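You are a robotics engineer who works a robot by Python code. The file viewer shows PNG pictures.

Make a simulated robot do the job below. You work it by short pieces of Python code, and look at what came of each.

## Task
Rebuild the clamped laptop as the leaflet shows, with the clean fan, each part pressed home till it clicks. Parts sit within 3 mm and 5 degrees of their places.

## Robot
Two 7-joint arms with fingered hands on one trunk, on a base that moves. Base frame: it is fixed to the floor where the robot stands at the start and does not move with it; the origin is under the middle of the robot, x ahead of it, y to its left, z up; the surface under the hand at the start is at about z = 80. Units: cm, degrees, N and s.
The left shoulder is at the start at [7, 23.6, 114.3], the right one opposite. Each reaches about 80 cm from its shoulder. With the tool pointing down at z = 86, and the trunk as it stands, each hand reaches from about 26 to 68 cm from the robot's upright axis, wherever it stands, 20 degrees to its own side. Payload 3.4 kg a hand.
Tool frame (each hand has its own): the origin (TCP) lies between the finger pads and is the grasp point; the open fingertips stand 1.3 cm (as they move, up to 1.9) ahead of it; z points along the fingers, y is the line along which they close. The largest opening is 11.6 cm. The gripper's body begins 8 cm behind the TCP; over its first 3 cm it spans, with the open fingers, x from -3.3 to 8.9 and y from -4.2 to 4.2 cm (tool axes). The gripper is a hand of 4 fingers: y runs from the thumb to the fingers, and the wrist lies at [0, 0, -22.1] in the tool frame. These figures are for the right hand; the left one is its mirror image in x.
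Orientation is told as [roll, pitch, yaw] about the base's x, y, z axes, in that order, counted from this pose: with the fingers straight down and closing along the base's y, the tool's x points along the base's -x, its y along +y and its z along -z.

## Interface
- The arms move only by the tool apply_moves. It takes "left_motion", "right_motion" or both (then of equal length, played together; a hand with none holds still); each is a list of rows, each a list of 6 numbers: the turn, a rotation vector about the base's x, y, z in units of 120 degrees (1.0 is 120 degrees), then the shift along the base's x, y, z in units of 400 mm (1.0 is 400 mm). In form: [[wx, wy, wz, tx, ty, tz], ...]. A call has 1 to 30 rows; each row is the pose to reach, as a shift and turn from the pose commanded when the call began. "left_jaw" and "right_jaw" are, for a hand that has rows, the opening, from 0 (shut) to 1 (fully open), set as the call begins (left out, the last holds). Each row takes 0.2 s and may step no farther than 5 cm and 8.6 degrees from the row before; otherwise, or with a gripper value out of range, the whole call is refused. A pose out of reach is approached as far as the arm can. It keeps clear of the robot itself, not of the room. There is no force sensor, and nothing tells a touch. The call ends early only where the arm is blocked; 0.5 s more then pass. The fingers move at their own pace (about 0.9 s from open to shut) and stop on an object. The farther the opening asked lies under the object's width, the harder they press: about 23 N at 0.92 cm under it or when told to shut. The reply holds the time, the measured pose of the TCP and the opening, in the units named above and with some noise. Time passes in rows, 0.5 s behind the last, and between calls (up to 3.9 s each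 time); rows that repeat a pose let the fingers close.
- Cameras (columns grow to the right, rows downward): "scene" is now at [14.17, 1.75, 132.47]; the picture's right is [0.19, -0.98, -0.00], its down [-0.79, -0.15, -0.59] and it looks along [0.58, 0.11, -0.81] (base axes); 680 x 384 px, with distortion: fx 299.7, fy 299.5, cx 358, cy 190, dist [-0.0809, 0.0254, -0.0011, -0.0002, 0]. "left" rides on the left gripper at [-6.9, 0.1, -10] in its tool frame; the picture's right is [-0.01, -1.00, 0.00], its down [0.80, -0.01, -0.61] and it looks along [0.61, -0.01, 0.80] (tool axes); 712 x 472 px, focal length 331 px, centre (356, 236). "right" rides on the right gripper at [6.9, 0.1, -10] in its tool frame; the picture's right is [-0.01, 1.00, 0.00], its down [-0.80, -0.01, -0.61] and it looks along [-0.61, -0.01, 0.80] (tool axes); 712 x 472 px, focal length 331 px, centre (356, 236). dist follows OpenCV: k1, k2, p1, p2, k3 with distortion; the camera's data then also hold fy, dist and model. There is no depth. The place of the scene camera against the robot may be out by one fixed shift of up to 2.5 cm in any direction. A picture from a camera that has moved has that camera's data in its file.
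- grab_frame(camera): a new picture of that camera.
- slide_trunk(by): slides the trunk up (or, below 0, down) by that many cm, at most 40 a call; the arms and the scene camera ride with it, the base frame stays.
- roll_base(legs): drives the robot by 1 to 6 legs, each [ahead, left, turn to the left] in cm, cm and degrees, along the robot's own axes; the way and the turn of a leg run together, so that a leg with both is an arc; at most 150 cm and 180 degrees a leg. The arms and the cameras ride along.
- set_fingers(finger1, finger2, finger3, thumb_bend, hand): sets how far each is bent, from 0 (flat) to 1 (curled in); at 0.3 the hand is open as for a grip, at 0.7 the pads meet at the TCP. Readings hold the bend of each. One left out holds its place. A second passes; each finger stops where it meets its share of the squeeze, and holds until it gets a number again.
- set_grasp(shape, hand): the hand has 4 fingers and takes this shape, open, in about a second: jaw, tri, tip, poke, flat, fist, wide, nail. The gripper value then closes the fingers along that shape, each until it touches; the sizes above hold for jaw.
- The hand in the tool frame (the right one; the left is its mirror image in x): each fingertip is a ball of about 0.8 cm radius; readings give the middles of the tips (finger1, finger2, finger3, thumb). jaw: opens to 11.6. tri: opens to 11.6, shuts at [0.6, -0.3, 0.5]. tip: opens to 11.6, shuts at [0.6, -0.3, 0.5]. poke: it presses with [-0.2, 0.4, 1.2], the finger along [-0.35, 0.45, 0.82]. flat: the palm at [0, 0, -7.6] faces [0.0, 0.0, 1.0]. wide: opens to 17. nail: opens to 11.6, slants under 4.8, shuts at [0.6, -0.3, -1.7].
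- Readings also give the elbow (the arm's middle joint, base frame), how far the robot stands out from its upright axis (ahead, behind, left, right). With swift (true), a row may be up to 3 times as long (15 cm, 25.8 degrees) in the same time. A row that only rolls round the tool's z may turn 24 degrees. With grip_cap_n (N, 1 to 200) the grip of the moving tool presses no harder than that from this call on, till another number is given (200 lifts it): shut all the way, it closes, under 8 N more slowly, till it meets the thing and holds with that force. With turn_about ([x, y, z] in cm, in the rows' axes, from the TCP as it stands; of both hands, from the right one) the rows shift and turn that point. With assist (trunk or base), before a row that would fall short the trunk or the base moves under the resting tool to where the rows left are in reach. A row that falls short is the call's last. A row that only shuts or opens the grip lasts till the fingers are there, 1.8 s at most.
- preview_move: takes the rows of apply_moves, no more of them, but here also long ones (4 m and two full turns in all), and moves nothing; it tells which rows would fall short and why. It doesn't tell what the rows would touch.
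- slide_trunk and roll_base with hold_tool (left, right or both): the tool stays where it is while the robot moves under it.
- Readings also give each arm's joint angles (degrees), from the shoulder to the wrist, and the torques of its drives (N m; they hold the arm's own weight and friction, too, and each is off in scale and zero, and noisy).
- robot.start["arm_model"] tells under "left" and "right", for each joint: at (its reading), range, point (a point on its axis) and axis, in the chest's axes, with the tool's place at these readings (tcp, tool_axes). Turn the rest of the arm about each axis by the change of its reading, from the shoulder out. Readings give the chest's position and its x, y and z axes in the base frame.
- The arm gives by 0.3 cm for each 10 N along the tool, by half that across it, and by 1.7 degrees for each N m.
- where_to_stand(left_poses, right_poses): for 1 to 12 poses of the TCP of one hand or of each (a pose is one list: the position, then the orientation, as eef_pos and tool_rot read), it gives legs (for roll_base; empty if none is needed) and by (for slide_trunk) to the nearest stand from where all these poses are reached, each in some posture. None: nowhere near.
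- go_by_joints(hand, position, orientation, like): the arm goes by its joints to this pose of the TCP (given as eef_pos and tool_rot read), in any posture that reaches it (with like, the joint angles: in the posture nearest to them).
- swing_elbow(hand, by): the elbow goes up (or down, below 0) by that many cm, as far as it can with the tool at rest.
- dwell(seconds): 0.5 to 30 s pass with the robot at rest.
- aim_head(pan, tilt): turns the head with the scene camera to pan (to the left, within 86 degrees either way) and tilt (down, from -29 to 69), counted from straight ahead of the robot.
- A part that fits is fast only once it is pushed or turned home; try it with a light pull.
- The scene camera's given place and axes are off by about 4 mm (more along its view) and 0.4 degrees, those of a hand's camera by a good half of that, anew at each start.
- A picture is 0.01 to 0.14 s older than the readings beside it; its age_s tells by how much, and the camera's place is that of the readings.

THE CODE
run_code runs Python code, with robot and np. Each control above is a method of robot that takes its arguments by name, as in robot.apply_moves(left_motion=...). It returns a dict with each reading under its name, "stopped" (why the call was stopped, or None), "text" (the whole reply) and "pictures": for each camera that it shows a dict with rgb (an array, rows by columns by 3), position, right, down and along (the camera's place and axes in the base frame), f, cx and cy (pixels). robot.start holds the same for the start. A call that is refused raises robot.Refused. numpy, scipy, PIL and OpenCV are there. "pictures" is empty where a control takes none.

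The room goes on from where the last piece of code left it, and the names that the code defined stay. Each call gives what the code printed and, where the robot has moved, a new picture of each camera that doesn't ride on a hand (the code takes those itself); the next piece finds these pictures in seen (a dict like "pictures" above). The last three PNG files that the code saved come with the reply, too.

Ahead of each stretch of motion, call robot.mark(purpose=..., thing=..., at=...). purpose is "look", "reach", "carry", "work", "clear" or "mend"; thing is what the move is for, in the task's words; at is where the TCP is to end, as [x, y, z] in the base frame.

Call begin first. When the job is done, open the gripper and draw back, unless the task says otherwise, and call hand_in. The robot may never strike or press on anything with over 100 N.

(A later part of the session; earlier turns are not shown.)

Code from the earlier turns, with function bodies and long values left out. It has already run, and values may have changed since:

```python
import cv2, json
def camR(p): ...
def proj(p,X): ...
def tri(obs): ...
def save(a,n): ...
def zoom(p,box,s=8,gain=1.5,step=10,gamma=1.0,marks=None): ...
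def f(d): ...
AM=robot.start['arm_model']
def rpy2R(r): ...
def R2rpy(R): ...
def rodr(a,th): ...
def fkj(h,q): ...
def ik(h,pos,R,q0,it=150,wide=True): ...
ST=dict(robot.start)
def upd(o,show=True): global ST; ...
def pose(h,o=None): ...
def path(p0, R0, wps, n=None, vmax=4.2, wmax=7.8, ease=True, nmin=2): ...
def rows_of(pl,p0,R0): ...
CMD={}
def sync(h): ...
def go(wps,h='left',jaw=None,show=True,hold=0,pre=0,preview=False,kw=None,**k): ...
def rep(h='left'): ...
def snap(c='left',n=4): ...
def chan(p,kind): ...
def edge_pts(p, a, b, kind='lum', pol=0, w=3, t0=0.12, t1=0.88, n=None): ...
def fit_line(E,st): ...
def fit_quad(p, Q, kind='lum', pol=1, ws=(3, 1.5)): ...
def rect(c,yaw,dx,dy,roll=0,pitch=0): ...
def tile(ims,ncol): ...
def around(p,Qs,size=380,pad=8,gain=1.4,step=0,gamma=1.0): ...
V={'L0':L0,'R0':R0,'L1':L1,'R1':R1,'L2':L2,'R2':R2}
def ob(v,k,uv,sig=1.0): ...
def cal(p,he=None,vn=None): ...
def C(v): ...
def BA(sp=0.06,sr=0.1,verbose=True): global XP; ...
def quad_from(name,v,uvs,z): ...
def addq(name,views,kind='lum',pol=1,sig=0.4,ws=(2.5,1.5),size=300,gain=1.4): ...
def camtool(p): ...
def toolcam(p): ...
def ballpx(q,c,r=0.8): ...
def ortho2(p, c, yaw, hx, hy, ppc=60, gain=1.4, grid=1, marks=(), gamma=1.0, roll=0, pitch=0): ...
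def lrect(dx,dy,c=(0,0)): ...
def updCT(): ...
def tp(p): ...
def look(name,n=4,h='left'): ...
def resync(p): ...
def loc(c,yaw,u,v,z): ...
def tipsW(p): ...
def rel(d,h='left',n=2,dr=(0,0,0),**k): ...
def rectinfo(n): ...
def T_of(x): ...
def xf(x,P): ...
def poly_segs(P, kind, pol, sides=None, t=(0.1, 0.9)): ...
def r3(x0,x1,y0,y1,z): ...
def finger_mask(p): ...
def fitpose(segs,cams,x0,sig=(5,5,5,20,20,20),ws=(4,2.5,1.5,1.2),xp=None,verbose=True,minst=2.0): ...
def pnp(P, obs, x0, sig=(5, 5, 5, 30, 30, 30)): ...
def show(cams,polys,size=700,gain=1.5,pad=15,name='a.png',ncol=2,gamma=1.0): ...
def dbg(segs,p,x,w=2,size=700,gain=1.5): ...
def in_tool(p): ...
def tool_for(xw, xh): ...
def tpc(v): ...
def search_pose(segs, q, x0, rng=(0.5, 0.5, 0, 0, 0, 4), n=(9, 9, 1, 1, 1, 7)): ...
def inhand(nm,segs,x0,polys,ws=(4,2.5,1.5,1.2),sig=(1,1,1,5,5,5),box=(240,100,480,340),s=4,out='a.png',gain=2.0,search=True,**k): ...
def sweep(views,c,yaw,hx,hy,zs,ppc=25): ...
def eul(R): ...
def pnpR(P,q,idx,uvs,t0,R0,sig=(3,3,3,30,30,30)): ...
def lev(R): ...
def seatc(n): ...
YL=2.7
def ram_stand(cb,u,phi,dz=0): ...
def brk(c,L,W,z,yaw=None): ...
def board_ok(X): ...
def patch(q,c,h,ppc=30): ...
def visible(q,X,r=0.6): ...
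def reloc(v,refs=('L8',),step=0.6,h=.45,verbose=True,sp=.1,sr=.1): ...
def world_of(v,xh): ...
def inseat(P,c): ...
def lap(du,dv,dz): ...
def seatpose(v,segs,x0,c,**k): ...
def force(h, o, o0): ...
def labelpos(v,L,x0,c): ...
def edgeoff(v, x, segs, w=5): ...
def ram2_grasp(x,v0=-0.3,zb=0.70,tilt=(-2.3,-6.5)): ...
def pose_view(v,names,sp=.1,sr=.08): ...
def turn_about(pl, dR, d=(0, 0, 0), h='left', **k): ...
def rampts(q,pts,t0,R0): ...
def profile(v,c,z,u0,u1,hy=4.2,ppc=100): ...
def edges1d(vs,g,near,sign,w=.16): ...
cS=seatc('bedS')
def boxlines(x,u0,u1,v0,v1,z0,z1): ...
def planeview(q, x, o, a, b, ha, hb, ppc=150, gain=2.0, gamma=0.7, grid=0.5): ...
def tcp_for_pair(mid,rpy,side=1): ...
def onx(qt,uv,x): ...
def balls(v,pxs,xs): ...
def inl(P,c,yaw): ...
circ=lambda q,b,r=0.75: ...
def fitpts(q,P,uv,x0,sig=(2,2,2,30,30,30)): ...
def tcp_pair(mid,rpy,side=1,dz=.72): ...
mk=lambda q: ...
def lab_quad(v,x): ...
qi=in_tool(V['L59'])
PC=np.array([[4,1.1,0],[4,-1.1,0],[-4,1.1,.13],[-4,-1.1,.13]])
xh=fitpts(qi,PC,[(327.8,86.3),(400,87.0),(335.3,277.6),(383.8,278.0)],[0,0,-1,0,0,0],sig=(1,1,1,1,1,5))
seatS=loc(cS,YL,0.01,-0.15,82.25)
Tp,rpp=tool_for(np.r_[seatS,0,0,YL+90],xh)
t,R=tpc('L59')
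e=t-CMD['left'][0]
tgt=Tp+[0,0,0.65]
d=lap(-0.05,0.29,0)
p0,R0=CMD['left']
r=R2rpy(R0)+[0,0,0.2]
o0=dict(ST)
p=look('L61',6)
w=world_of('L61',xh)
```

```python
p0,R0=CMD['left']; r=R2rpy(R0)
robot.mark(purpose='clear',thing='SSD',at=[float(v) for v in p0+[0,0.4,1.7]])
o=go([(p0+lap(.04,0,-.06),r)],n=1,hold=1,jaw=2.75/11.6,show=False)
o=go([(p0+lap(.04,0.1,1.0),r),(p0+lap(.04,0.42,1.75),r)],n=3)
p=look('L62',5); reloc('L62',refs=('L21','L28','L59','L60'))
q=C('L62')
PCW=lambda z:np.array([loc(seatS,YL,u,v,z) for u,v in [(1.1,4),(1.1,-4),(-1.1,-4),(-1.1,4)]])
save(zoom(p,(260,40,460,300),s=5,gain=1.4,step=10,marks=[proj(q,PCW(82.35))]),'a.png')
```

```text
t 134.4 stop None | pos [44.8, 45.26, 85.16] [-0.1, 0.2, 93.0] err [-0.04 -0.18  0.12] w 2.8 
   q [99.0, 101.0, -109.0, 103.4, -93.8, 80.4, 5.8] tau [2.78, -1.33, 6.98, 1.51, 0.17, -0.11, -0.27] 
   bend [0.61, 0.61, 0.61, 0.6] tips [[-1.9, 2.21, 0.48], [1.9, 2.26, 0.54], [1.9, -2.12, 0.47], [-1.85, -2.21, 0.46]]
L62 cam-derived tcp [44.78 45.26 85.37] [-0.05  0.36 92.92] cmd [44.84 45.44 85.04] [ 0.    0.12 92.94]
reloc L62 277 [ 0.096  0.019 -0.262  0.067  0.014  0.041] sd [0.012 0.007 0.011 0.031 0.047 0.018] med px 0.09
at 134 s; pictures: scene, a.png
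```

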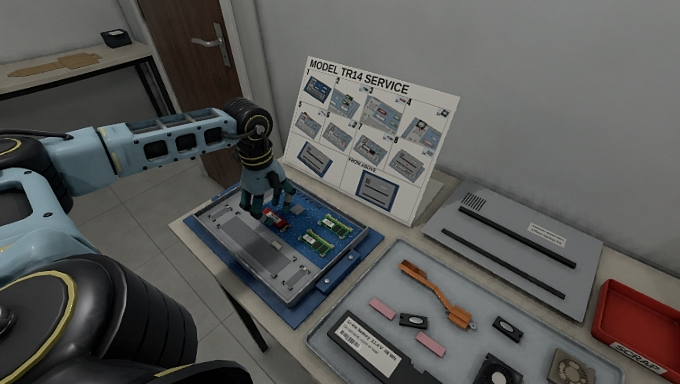

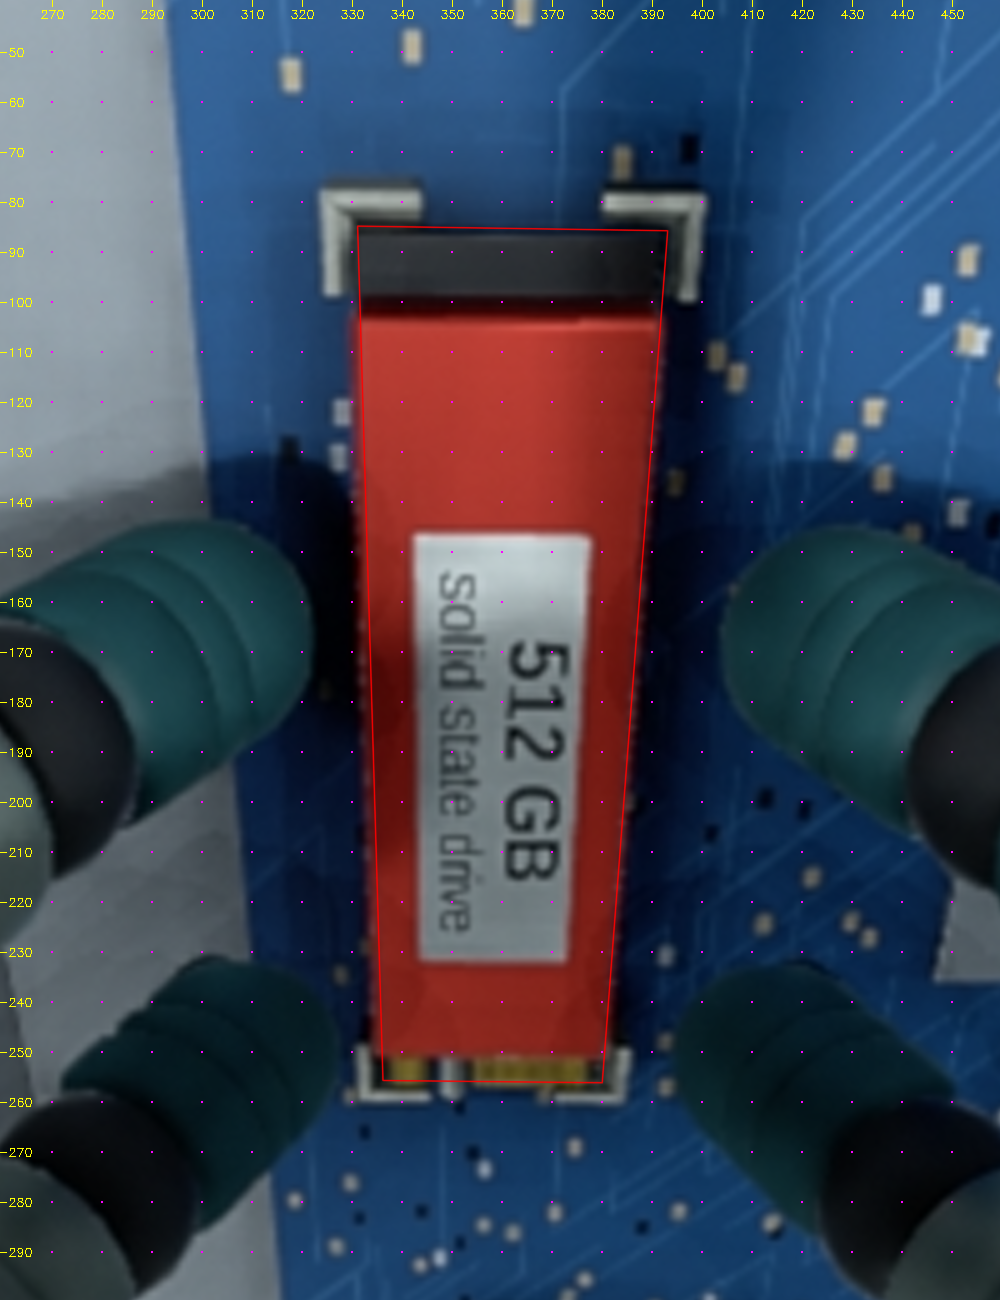

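```python
LAB=np.array([[.665,2.01,0],[.665,-2.01,0],[-.665,-2.01,0],[-.665,2.01,0]]); lsegs=poly_segs(LAB,'blue',1)
xb=fitpose(lsegs,[C('L62')],np.r_[loc(seatS,YL,0,.1,82.95),0,0,YL+180],ws=(3,2,1.5),sig=(1,1,1,1,1,10))
p0,R0=CMD['left']; r=R2rpy(R0); PH=p0.copy()
robot.mark(purpose='work',thing='SSD',at=[float(p0[0]),float(p0[1]),83.5])
o0=dict(ST)
o=go([(np.r_[p0[:2]+[-.03,.05],84.5],r),(np.r_[p0[:2]+[-.03,.05],83.45],r)],n=6,pre=1,hold=1,jaw=0,kw=dict(grip_cap_n=10))
print(force('left',ST,o0))
p=look('L63',4); reloc('L63',refs=('L21','L28','L59','L60'))
print(tpc('L63')[0])
save(zoom(p,(260,40,460,300),s=5,gain=1.4,step=10,marks=[proj(C('L63'),xf(xb,LAB))]),'a.png')
```

```text
pose [ 44.796  45.318  82.991   0.014  -0.178 182.775] sd [0.004 0.029 0.054 0.471 0.788 0.206] n 129 rms 0.13
t 136.9 stop None | pos [44.6, 45.29, 84.26] [-0.2, 0.2, 92.8] err [-0.21 -0.2   0.81] w 0.0 
   q [97.8, 100.5, -109.9, 102.6, -93.9, 78.1, 5.6] tau [-2.09, -1.04, 1.33, 2.38, 0.63, -0.11, -0.28] 
   bend [0.71, 0.71, 0.71, 0.7] tips [[-1.85, 0.56, 0.42], [1.87, 0.54, 0.49], [1.92, -0.5, 0.49], [-1.85, -0.53, 0.4]]
[ 0.2  2.6 17.1]
L63 cam-derived tcp [44.79 45.42 84.3 ] [-0.27  0.14 92.85] cmd [44.81 45.49 83.45] [ 0.    0.12 92.94]
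reloc L63 251 [ 0.054 -0.088 -0.091 -0.07  -0.017  0.073] sd [0.011 0.006 0.01  0.029 0.044 0.017] med px 0.09
[44.85540863 45.32229285 84.22223385]
at 137 s; pictures: scene, a.png
```

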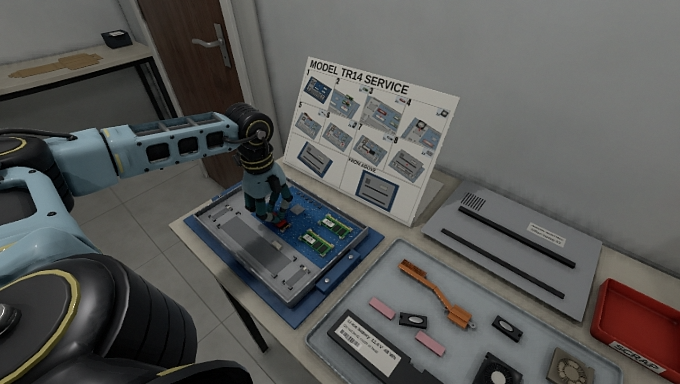

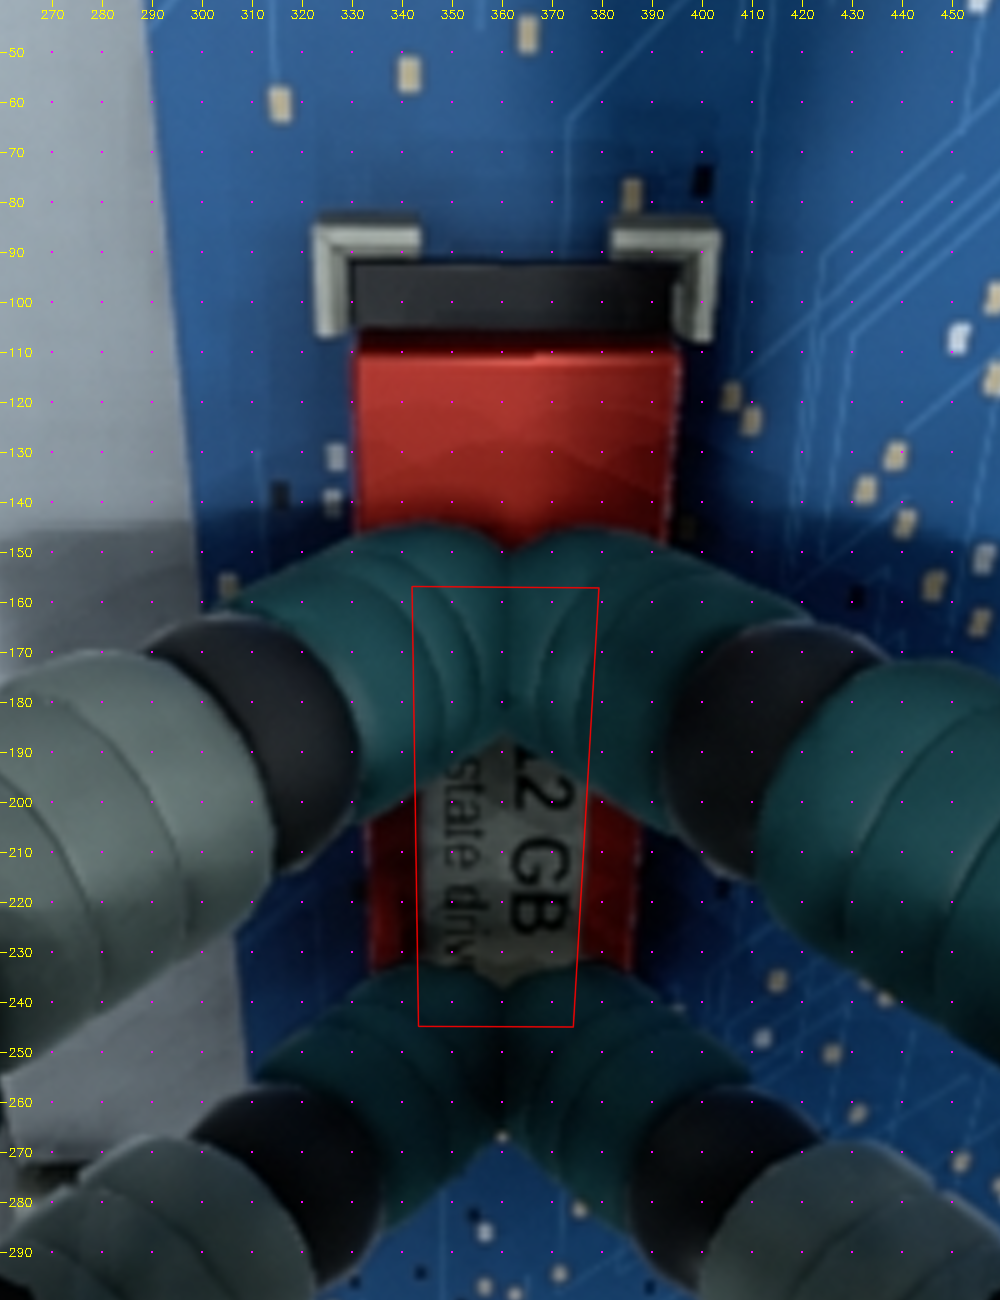

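```python
p0,R0=CMD['left']; r=R2rpy(R0)
robot.mark(purpose='clear',thing='SSD',at=[float(p0[0]),float(p0[1]),86.0])
o=go([(np.r_[p0[:2],84.9],r)],n=2,show=False)
o=go([(np.r_[p0[:2],86.0],r)],n=2,jaw=7.4/11.6)
p=look('L64',6); reloc('L64',refs=('L21','L28','L59','L60','L62'))
xa=fitpose(lsegs,[C('L64')],xb,ws=(3,2,1.5),sig=(1,1,1,1,1,10))
print('before',xb.round(3))
ims=[ortho2(C(v),(seatS[0],seatS[1],82.95),YL,1.8,5,ppc=140,gain=1.3,grid=.5,marks=[LAB[:,:2]]) for v in ('L62','L64')]
save(tile(ims,1),'a.png')
save(zoom(p,(0,0,712,472),s=2,gain=1.4,step=0),'b.png')
```

```text
t 138.8 stop None | pos [44.75, 45.42, 86.18] [0.0, 0.3, 92.9] err [-0.06 -0.07  0.18] w 7.32 
   q [98.4, 101.4, -106.8, 103.8, -93.4, 82.0, 5.7] tau [2.64, -0.9, 6.71, 1.5, 0.16, -0.14, -0.23] 
   bend [0.45, 0.45, 0.45, 0.45] tips [[-1.87, 4.37, 0.58], [1.9, 4.38, 0.61], [1.88, -4.5, 0.52], [-1.85, -4.46, 0.54]]
L64 cam-derived tcp [44.76 45.36 86.04] [-0.03  0.26 92.89] cmd [44.81 45.49 86.  ] [ 0.    0.12 92.94]
reloc L64 442 [ 0.07  -0.03   0.038 -0.018 -0.014  0.028] sd [0.012 0.007 0.009 0.027 0.044 0.015] med px 0.08
pose [ 44.827  45.339  82.896   0.093  -0.558 182.57 ] sd [0.005 0.03  0.061 0.524 0.821 0.22 ] n 125 rms 0.13
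before [ 44.796  45.318  82.991   0.014  -0.178 182.775]
at 139 s; pictures: scene, a.png, b.png
```

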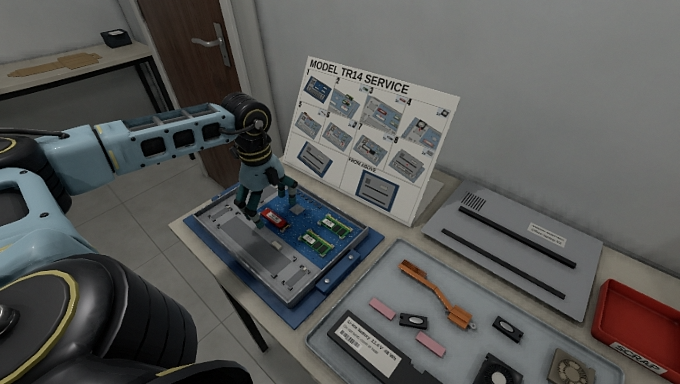

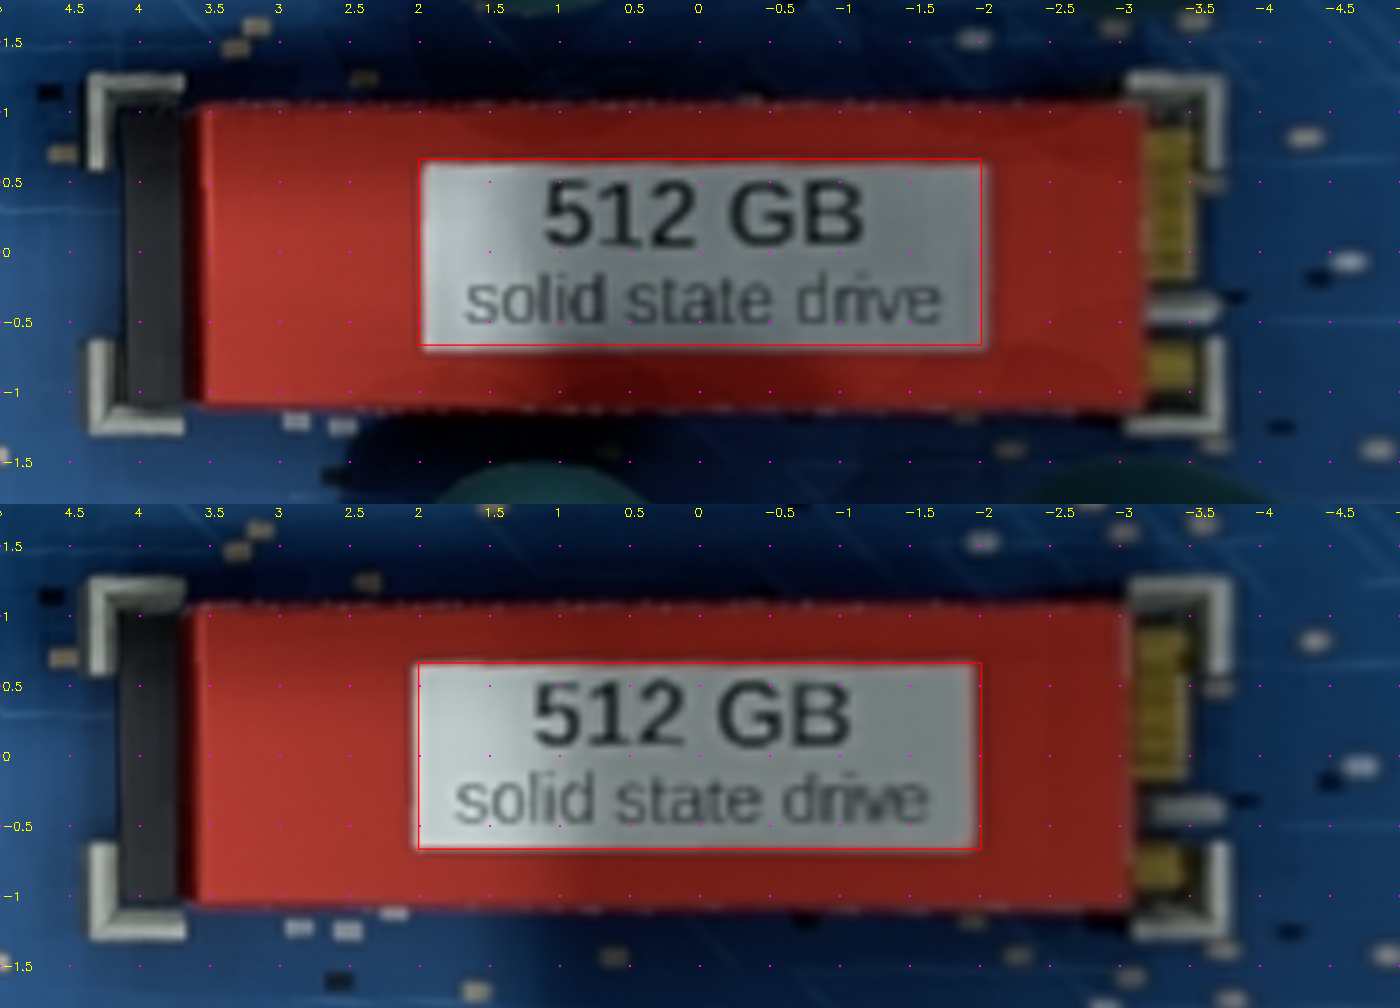

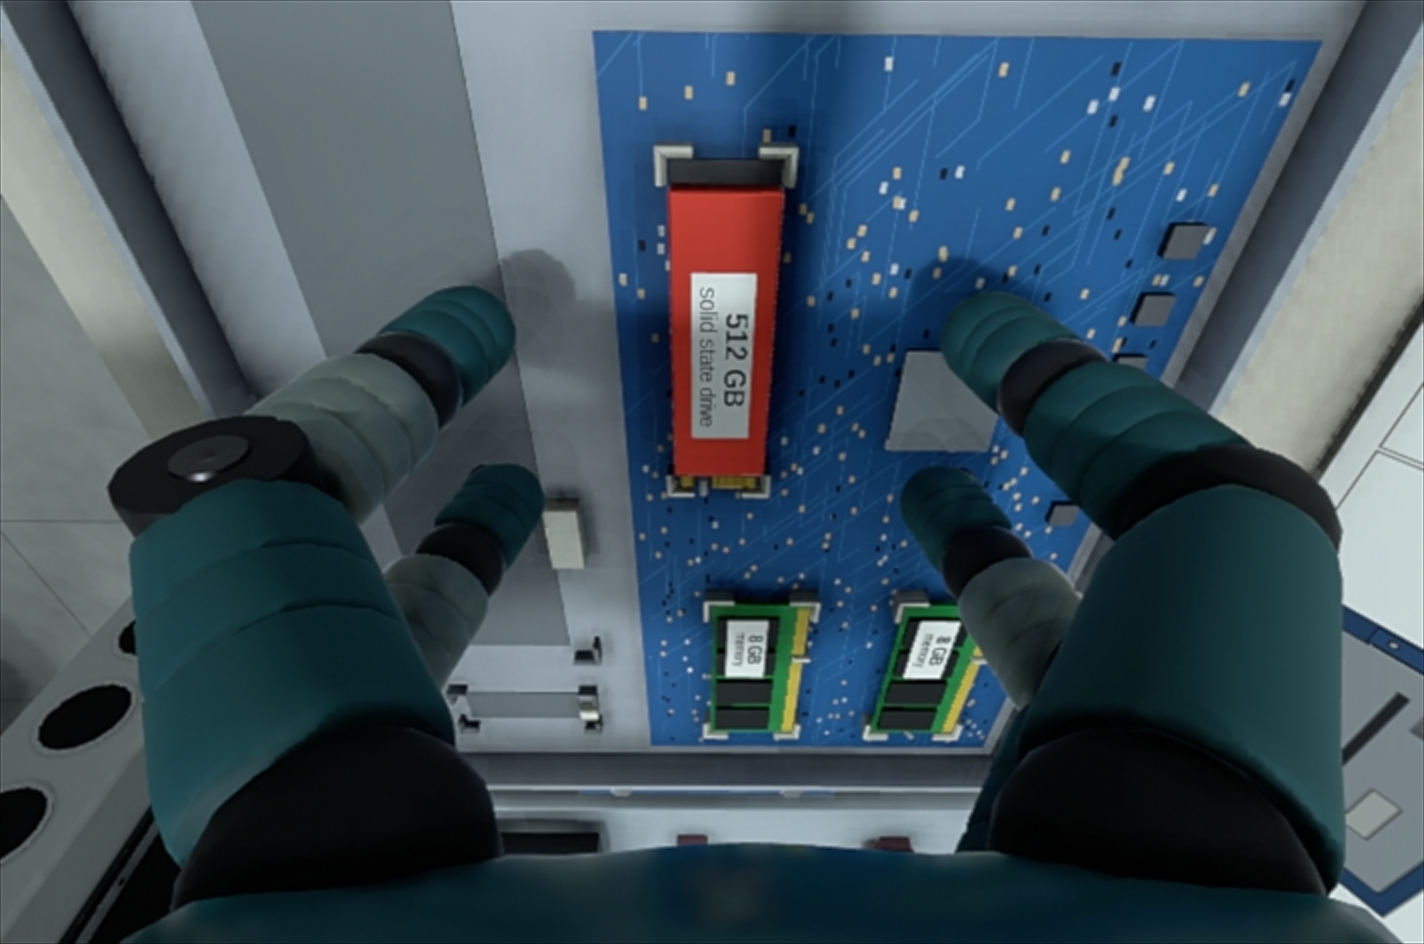

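```python
from scipy.ndimage import map_coordinates, gaussian_filter
def samp(q,X,ch=None):
    uv=proj(q,X); a=q['rgb'].astype(np.float32); a=a.mean(2) if ch is None else a[...,ch]
    return map_coordinates(a,[uv[...,1],uv[...,0]],order=3,mode='nearest')
def vedge(v,c,u0,u1,v0,v1,z,ch=None,pol=1,yaw=None):
    yaw=YL if yaw is None else yaw
    vs=np.linspace(v0,v1,81); X=np.array([[loc(c,yaw,u,w,z) for u in np.linspace(u0,u1,15)] for w in vs])
    s=samp(C(v),X,ch).mean(1); g=np.gradient(s)*pol; i=g.argmax(); k=slice(max(i-8,0),i+9); w=np.clip(g[k]-.3*g[i],0,None); return (vs[k]*w).sum()/w.sum()
for v in ('L62','L64'):
    cam=inl(C(v)['position'],seatS,YL)[0]
    e=[vedge(v,seatS,-.5,.5,3.85,4.25,82.35,2,1),vedge(v,seatS,-.4,.4,1.8,2.3,82.95,2,-1),vedge(v,seatS,-.4,.4,-2.3,-1.8,82.95,2,1),vedge(v,seatS,0,.7,-3.4,-2.9,82.95,0,1),vedge(v,seatS,0.1,.7,-4.25,-3.85,82.35,0,1)]
    print(v,np.round(e,3),'tan',np.round([(cam[1]-a)/(cam[2]-z) for a,z in zip(e,(82.35,82.95,82.95,82.95,82.35))],2))
for v in ('L9','L14','R43','L44','L0','L1','S8','S43'):
    print(v,C(v)['position'].round(0))
save(tile([ortho2(C(v),(47.8,-6.75,81.7),YL,5,5,ppc=45,gain=2.2,gamma=.7) for v in ('L9','L14','L44','L50','L0','R43')],3),'a.png')
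save(tile([ortho2(C(v),(49.5,55.5,81.6),YL,7,7,ppc=40,gain=1.3) for v in ('L0','L1','S8','S43')],2),'b.png')
```

```text
L62 [ 4.004  1.984 -2.051 -3.222 -4.051] tan [0.23 0.41 0.75 0.85 0.87]
L64 [ 4.051  2.041 -1.964 -3.079 -3.966] tan [0.21 0.38 0.69 0.77 0.8 ]
L9 [53.  6. 95.]
L14 [54.  6. 94.]
R43 [ 43. -48. 104.]
L44 [ 39. -20.  91.]
L0 [ 57.  26. 123.]
L1 [ 67.  20. 123.]
S8 [ 24.   1. 133.]
S43 [ 24.   0. 133.]
at 139 s; pictures: a.png, b.png
```

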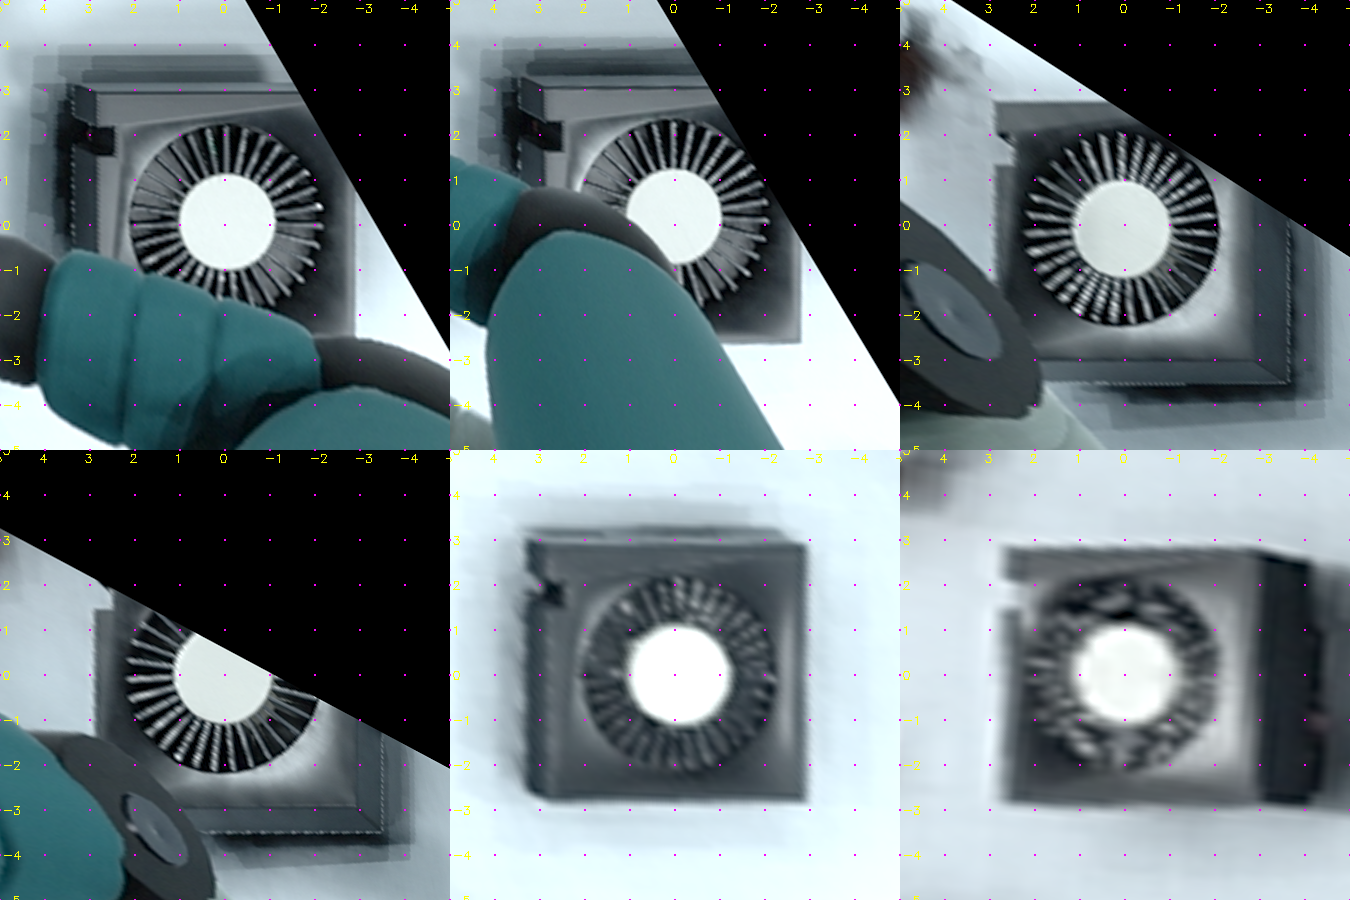

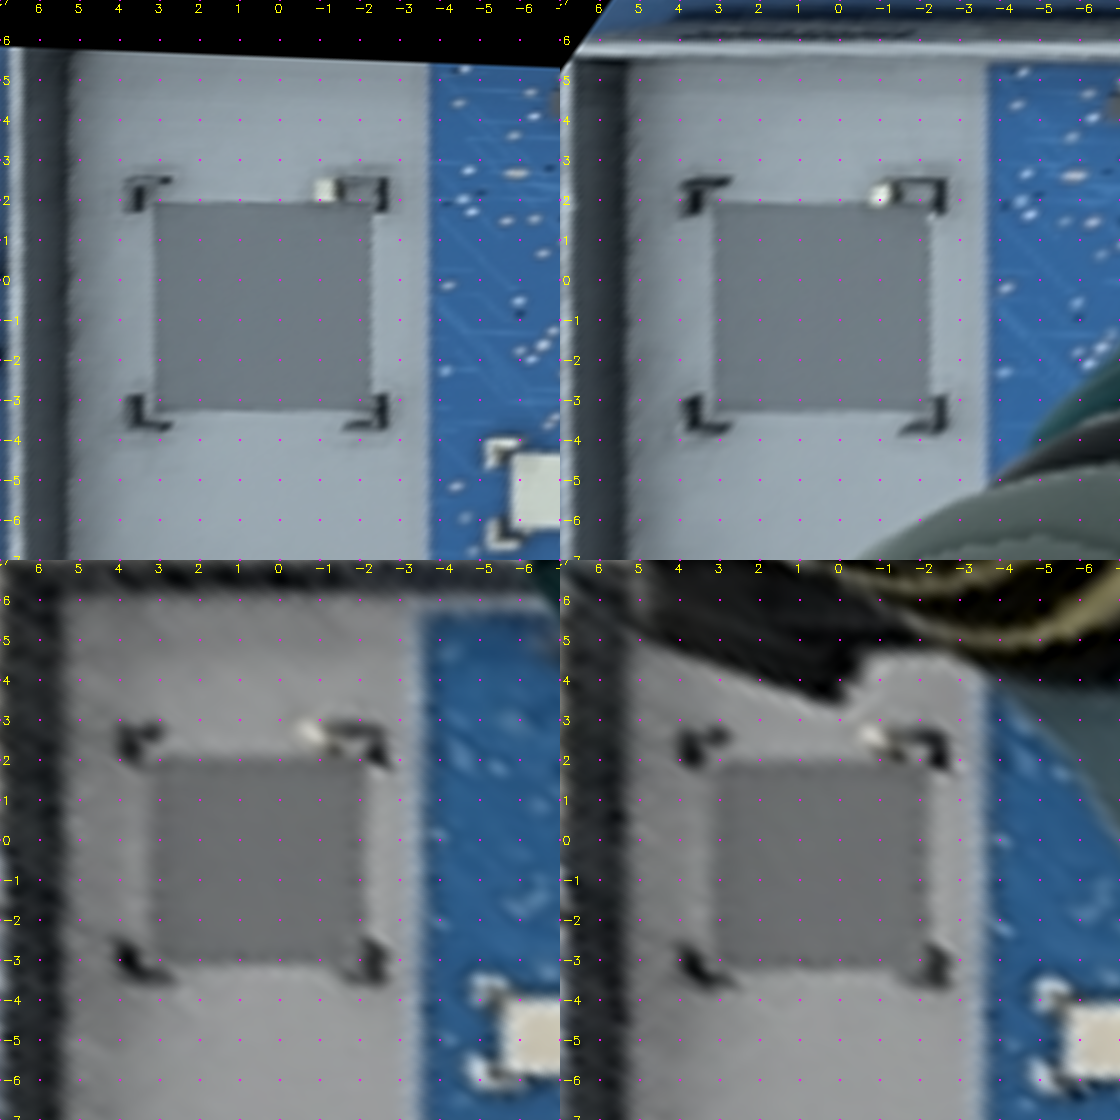

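```python
def uedge(v,c,v0,v1,u0,u1,z,ch=None,pol=1,yaw=None):
    yaw=YL if yaw is None else yaw
    us=np.linspace(u0,u1,81); X=np.array([[loc(c,yaw,u,w,z) for w in np.linspace(v0,v1,15)] for u in us])
    s=samp(C(v),X,ch).mean(1); g=np.gradient(s)*pol; i=g.argmax(); k=slice(max(i-8,0),i+9); w=np.clip(g[k]-.3*g[i],0,None); return (us[k]*w).sum()/w.sum()
for v in ('L61','L62','L63','L64'):
    cam=inl(C(v)['position'],seatS,YL)[0]
    e=[vedge(v,seatS,-.5,.5,3.85,4.25,82.3,2,1),vedge(v,seatS,-.8,-.1,3.3,3.75,82.87,0,-1)]
    w=[uedge(v,seatS,2.7,3.3,-1.3,-.9,82.87,0,1),uedge(v,seatS,2.7,3.3,.9,1.3,82.87,0,-1)]
    print(v,np.round(e,3),np.round(w,3),'w',round(w[1]-w[0],3),'mid',round(np.mean(w),3),cam.round(2))
ims=[ortho2(C(v),(seatS[0],seatS[1],82.9),YL,1.5,4.6,ppc=160,gain=1.6,grid=.5) for v in ('L62','L63','L64')]
save(tile(ims,1),'a.png')
```

```text
L61 [4.001 3.505] [-1.114  1.081] w 2.194 mid -0.017 [-0.34  6.52 93.12]
L62 [3.993 3.526] [-1.094  1.084] w 2.177 mid -0.005 [-0.27  6.91 94.93]
L63 [4.041 3.566] [-1.054  1.104] w 2.158 mid 0.025 [-0.33  6.93 94.06]
L64 [4.04  3.582] [-1.057  1.099] w 2.156 mid 0.021 [-0.3   6.95 95.91]
at 139 s; pictures: a.png
```

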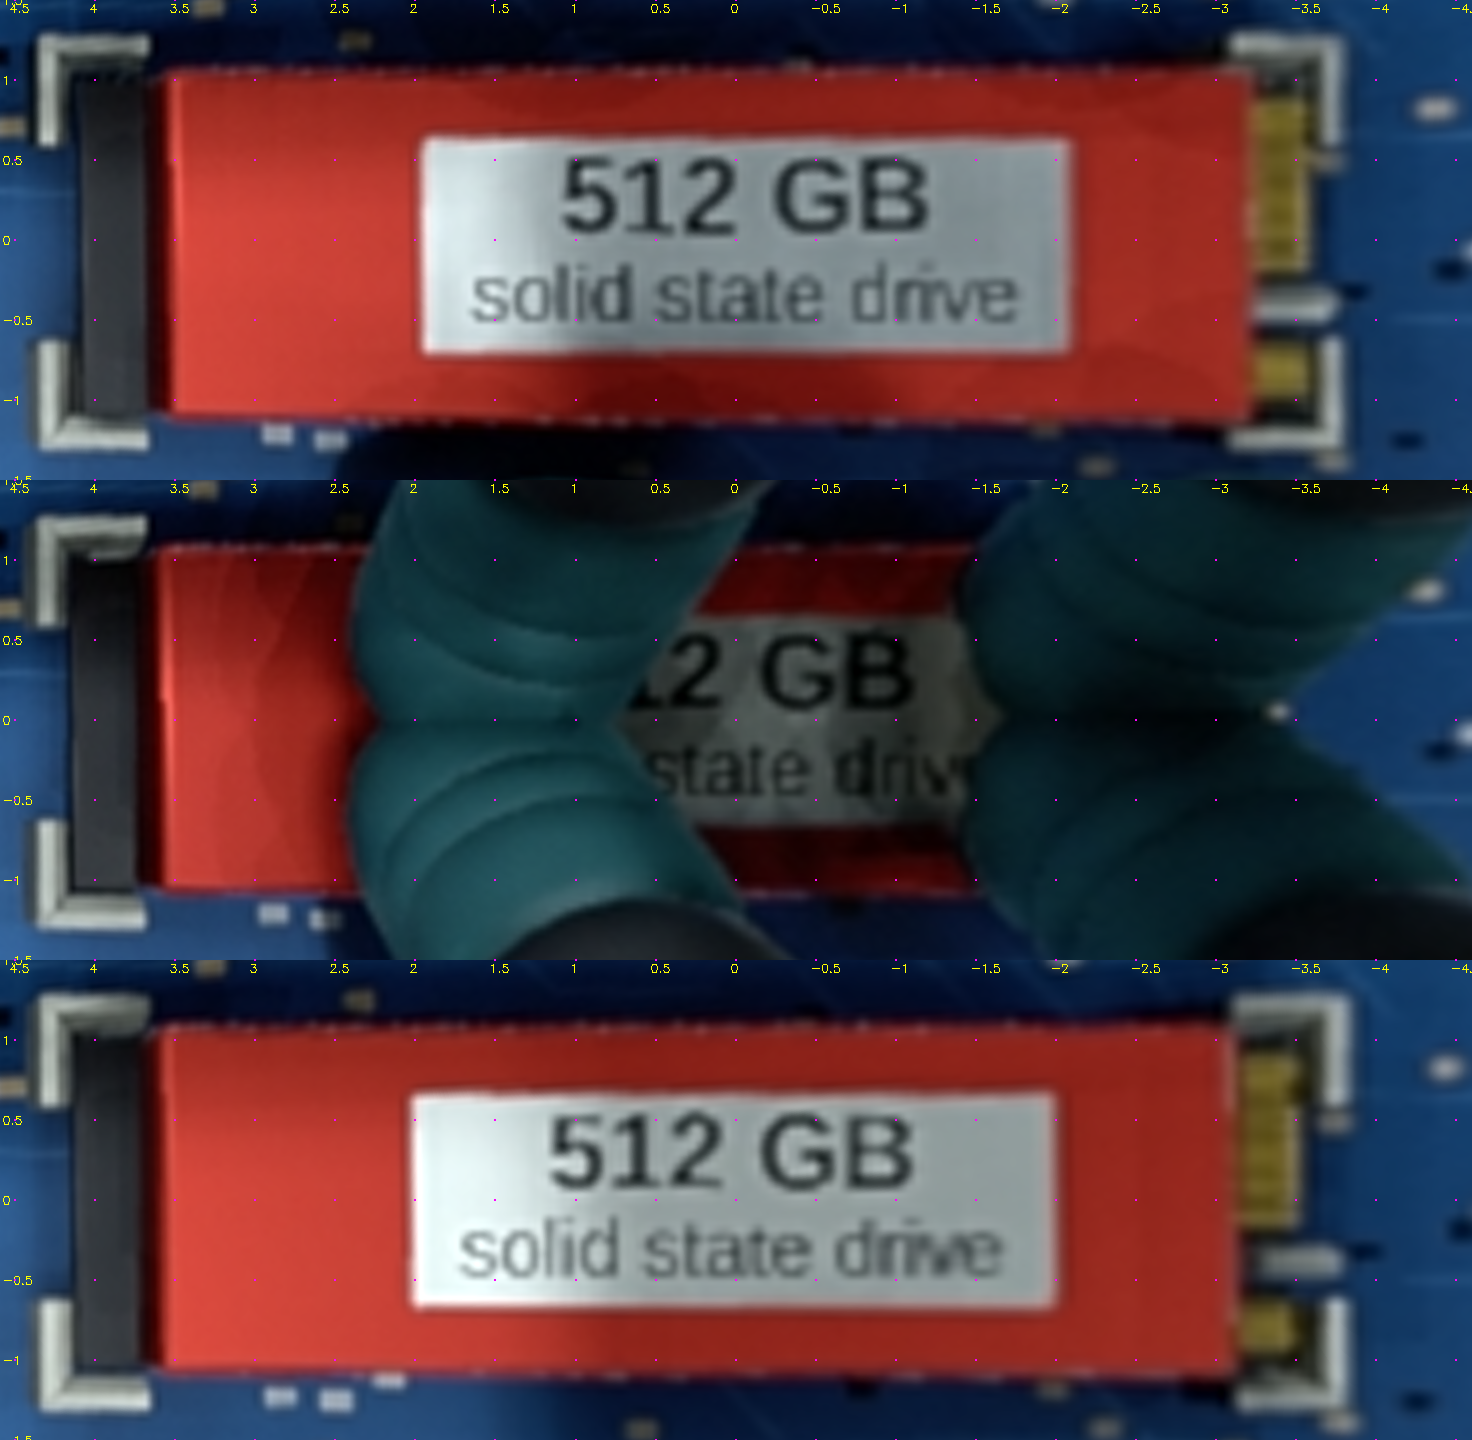

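```python
print(AM['left']['range'])
qt=toolcam(V['L64'])
for nm,uv in [('ballL',(236,163)),('knL',(207,188)),('kn2L',(108,238)),('ballR',(492,166)),('knR',(522,192))]:
    print(nm,onx(qt,uv,-1.9).round(2))
qn=ST['left_joint angles']
for nm,P,yw in [('pick',(47.8,-6.75,82),182.7),('pick',(47.8,-6.75,82),92.7),('pick',(47.8,-6.75,82),2.7),('place',(48.9,55.9,83),92.7),('place',(48.9,55.9,83),2.7),('place',(48.9,55.9,83),-87.3)]:
    p0,R0=CMD['left']
    pl=path(p0,R0,[(p0+[0,0,3],(0,0,92.9)),(np.array(P)+[0,0,4],(0,0,yw)),(P,(0,0,yw))],n=30)
    print(nm,yw,robot.preview_move(left_motion=rows_of(pl,p0,R0))['text'][:330].replace('\n',' | '))
# wall section left of the fan seat
ims=[]
for v in ('L0','L1','S8'):
    q=C(v); ims.append(ortho2(q,(48.9,58,83.3),YL,9,6,ppc=45,gain=1.4,grid=1))
save(tile(ims,3),'a.png')
```

```text
[[-66.0, 170.0], [-23.0, 147.0], [-147.0, 147.0], [2.0, 144.0], [-164.0, 164.0], [-115.0, 115.0], [-172.0, 172.0]]
ballL [-1.9   4.41  0.88]
knL [-1.9   4.78 -0.91]
kn2L [-1.9   6.3  -3.43]
ballR [-1.9  -4.52  0.82]
knR [-1.9  -4.85 -0.99]
pick 182.7 every row is in reach | left fingertips at the last pose, as now bent (base frame): [[46.0, -11.3, 81.6], [49.8, -11.2, 81.6], [49.3, -2.3, 81.6], [45.6, -2.4, 81.6]]
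pick 92.7 every row is in reach | left fingertips at the last pose, as now bent (base frame): [[43.2, -5.2, 81.6], [43.3, -9.0, 81.6], [52.2, -8.5, 81.6], [52.1, -4.9, 81.6]]
pick 2.7 every row is in reach | left fingertips at the last pose, as now bent (base frame): [[49.3, -2.4, 81.6], [45.5, -2.5, 81.6], [46.0, -11.4, 81.6], [49.7, -11.3, 81.6]]
place 92.7 every row is in reach | left fingertips at the last pose, as now bent (base frame): [[44.3, 57.5, 82.6], [44.4, 53.7, 82.6], [53.3, 54.1, 82.6], [53.2, 57.8, 82.6]]
place 2.7 every row is in reach | left fingertips at the last pose, as now bent (base frame): [[50.4, 60.3, 82.6], [46.6, 60.1, 82.6], [47.1, 51.2, 82.6], [50.8, 51.4, 82.6]]
place -87.3 left hand would fall short: row 24, 25, 26, 27, 28 (row 24: joint 7 at its end (1 is at the shoulder); short by 0.6 cm and 7.0 degrees; another posture of the arm reaches the last pose; with assist the robot looks for a place from which the rows are in reach) | left fingertips at the last pose, as now bent (base frame): [[53.2, 54
at 139 s; pictures: scene, a.png
```

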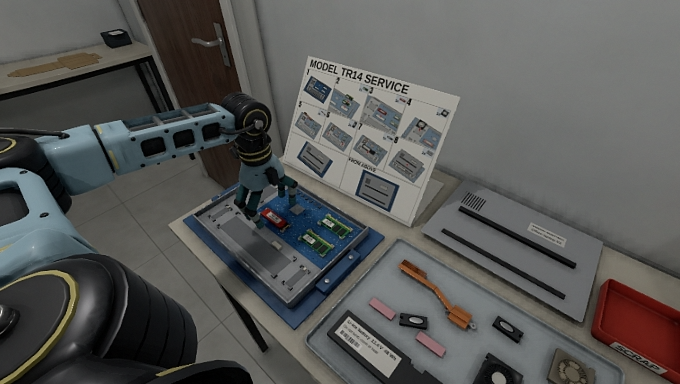

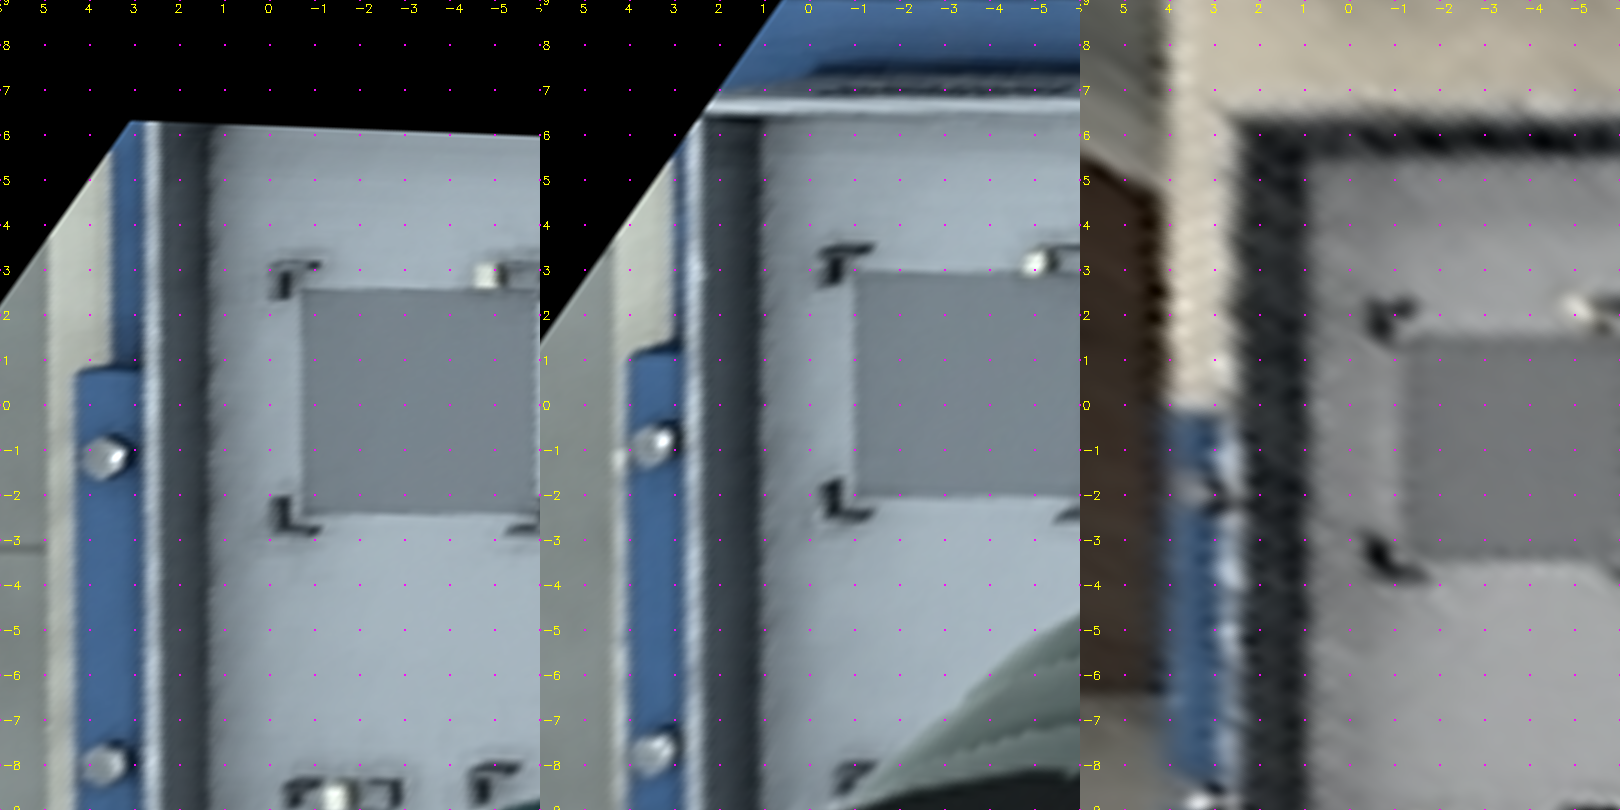

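```python
p0,R0=CMD['left']
H=np.array([47.95,-6.65,85.3])
wps=[(p0+[0.2,-4,1.5],(0,0,99)),((46.5,20,88.5),(0,0,140)),(H+[-.2,3,1.5],(0,0,177)),(H,(0,0,182.5))]
go(wps,preview=True)
robot.mark(purpose='reach',thing='clean fan',at=[47.8,-6.75,82.2])
o=go(wps,jaw=6.9/11.6,kw=dict(grip_cap_n=10))
p=look('L65',6); look('R65',4,'right')
save(zoom(p,(0,0,712,472),s=2,gain=1.4,step=0),'a.png')
```

```text
14 every row is in reach
left fingertips at the last pose, as now bent (base frame): [[46.1, -11.2, 84.9], [49.9, -11.1, 84.9], [49.5, -2.2, 84.9], [45.8, -2.3, 84.9]]
t 143.0 stop None | pos [47.93, -6.92, 85.2] [-0.1, -0.2, -177.8] err [-0.02 -0.27 -0.1 ] w 6.88 
   q [122.1, 2.3, -131.8, 106.5, -61.3, 47.4, 172.5] tau [9.72, 3.41, 3.88, -0.62, 0.09, -0.23, -0.21] 
   bend [0.46, 0.46, 0.46, 0.46] tips [[-1.95, 4.2, 0.43], [1.91, 4.19, 0.46], [1.8, -4.26, 0.5], [-1.78, -4.35, 0.55]]
L65 cam-derived tcp [47.86 -6.96 85.22] [  -0.08   -0.11 -177.8 ] cmd [47.95 -6.65 85.3 ] [   0.     0.  -177.5]
R65 cam-derived tcp [ 42.9  -41.07  93.93] [-0.17 -0.02 87.95] cmd [ 43. -41.  94.] [ 0.  0. 88.]
at 143 s; pictures: scene, a.png
```

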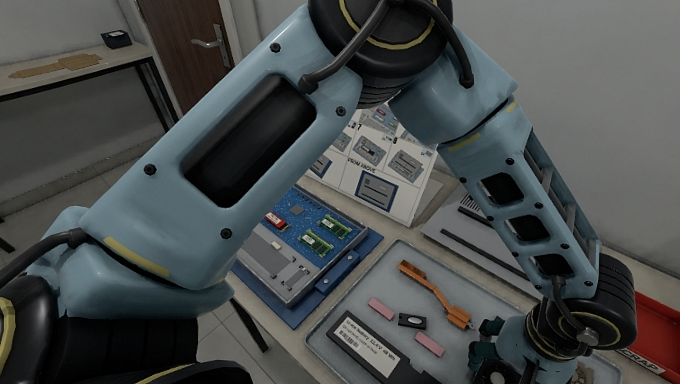

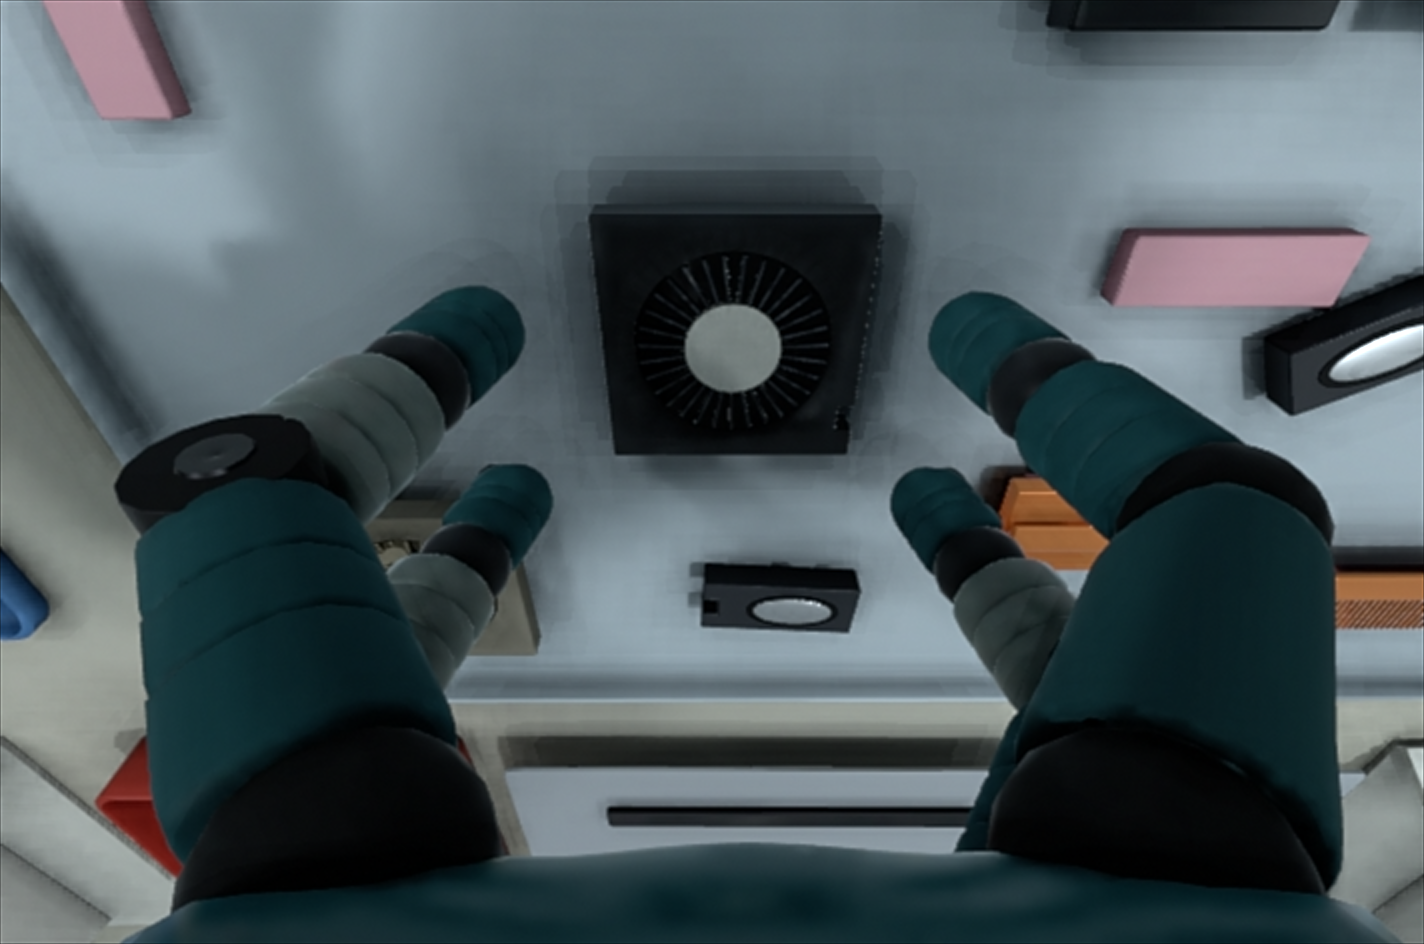

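```python
def hub(v,c,z,r=1.1):
    q=C(v); im=ortho2(q,(c[0],c[1],z),0,1.8,1.8,ppc=50,gain=1,grid=0).astype(float).mean(2)
    th=(im[80:100,80:100].mean()+np.percentile(im,20))/2
    m=(im>th).astype(np.uint8); m=cv2.morphologyEx(m,cv2.MORPH_OPEN,np.ones((15,15),np.uint8))
    n,lab=cv2.connectedComponents(m); k=lab[90,90]; ii,jj=np.nonzero(lab==k)
    P=np.array([c[0]+1.8-(ii.mean()+.5)/50,c[1]+1.8-(jj.mean()+.5)/50,z]); return proj(q,P),P,np.sqrt(len(ii)/np.pi)/50
obs=[]
for v in ('L65','L9','L44','R43','L0','L1'):
    uv,P,r=hub(v,(47.8,-6.75),81.7); print(v,P.round(2),round(r,2)); obs.append((C(v),uv))
print(tri(obs)); print(tri(obs[:3]))
save(tile([ortho2(C('L65'),(47.8,-6.75,81.65),YL,4.2,4.2,ppc=100,gain=3,gamma=.7,grid=.5),ortho2(C('L9'),(47.8,-6.75,81.65),YL,4.2,4.2,ppc=100,gain=2,gamma=.7,grid=.5)],2),'a.png')
```

```text
L65 [47.67 -6.73 81.7 ] 1.07
L9 [47.86 -6.8  81.7 ] 1.07
L44 [47.71 -6.69 81.7 ] 1.09
R43 [47.81 -6.77 81.7 ] 1.13
L0 [47.8  -6.84 81.7 ] 1.1
L1 [47.99 -6.76 81.7 ] 1.78
(array([47.80828378, -6.76649533, 81.67776081]), [array([-1.06,  2.54]), array([-1.66,  0.86]), array([-3.52, -1.97]), array([-0.01, -0.15]), array([-0.76, -0.09]), array([-0.49,  1.18])])
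(array([47.7526252 , -6.74166951, 81.68493333]), [array([-0.42,  1.51]), array([-2.74,  2.05]), array([-1.7 , -1.23])])
at 143 s; pictures: a.png
```

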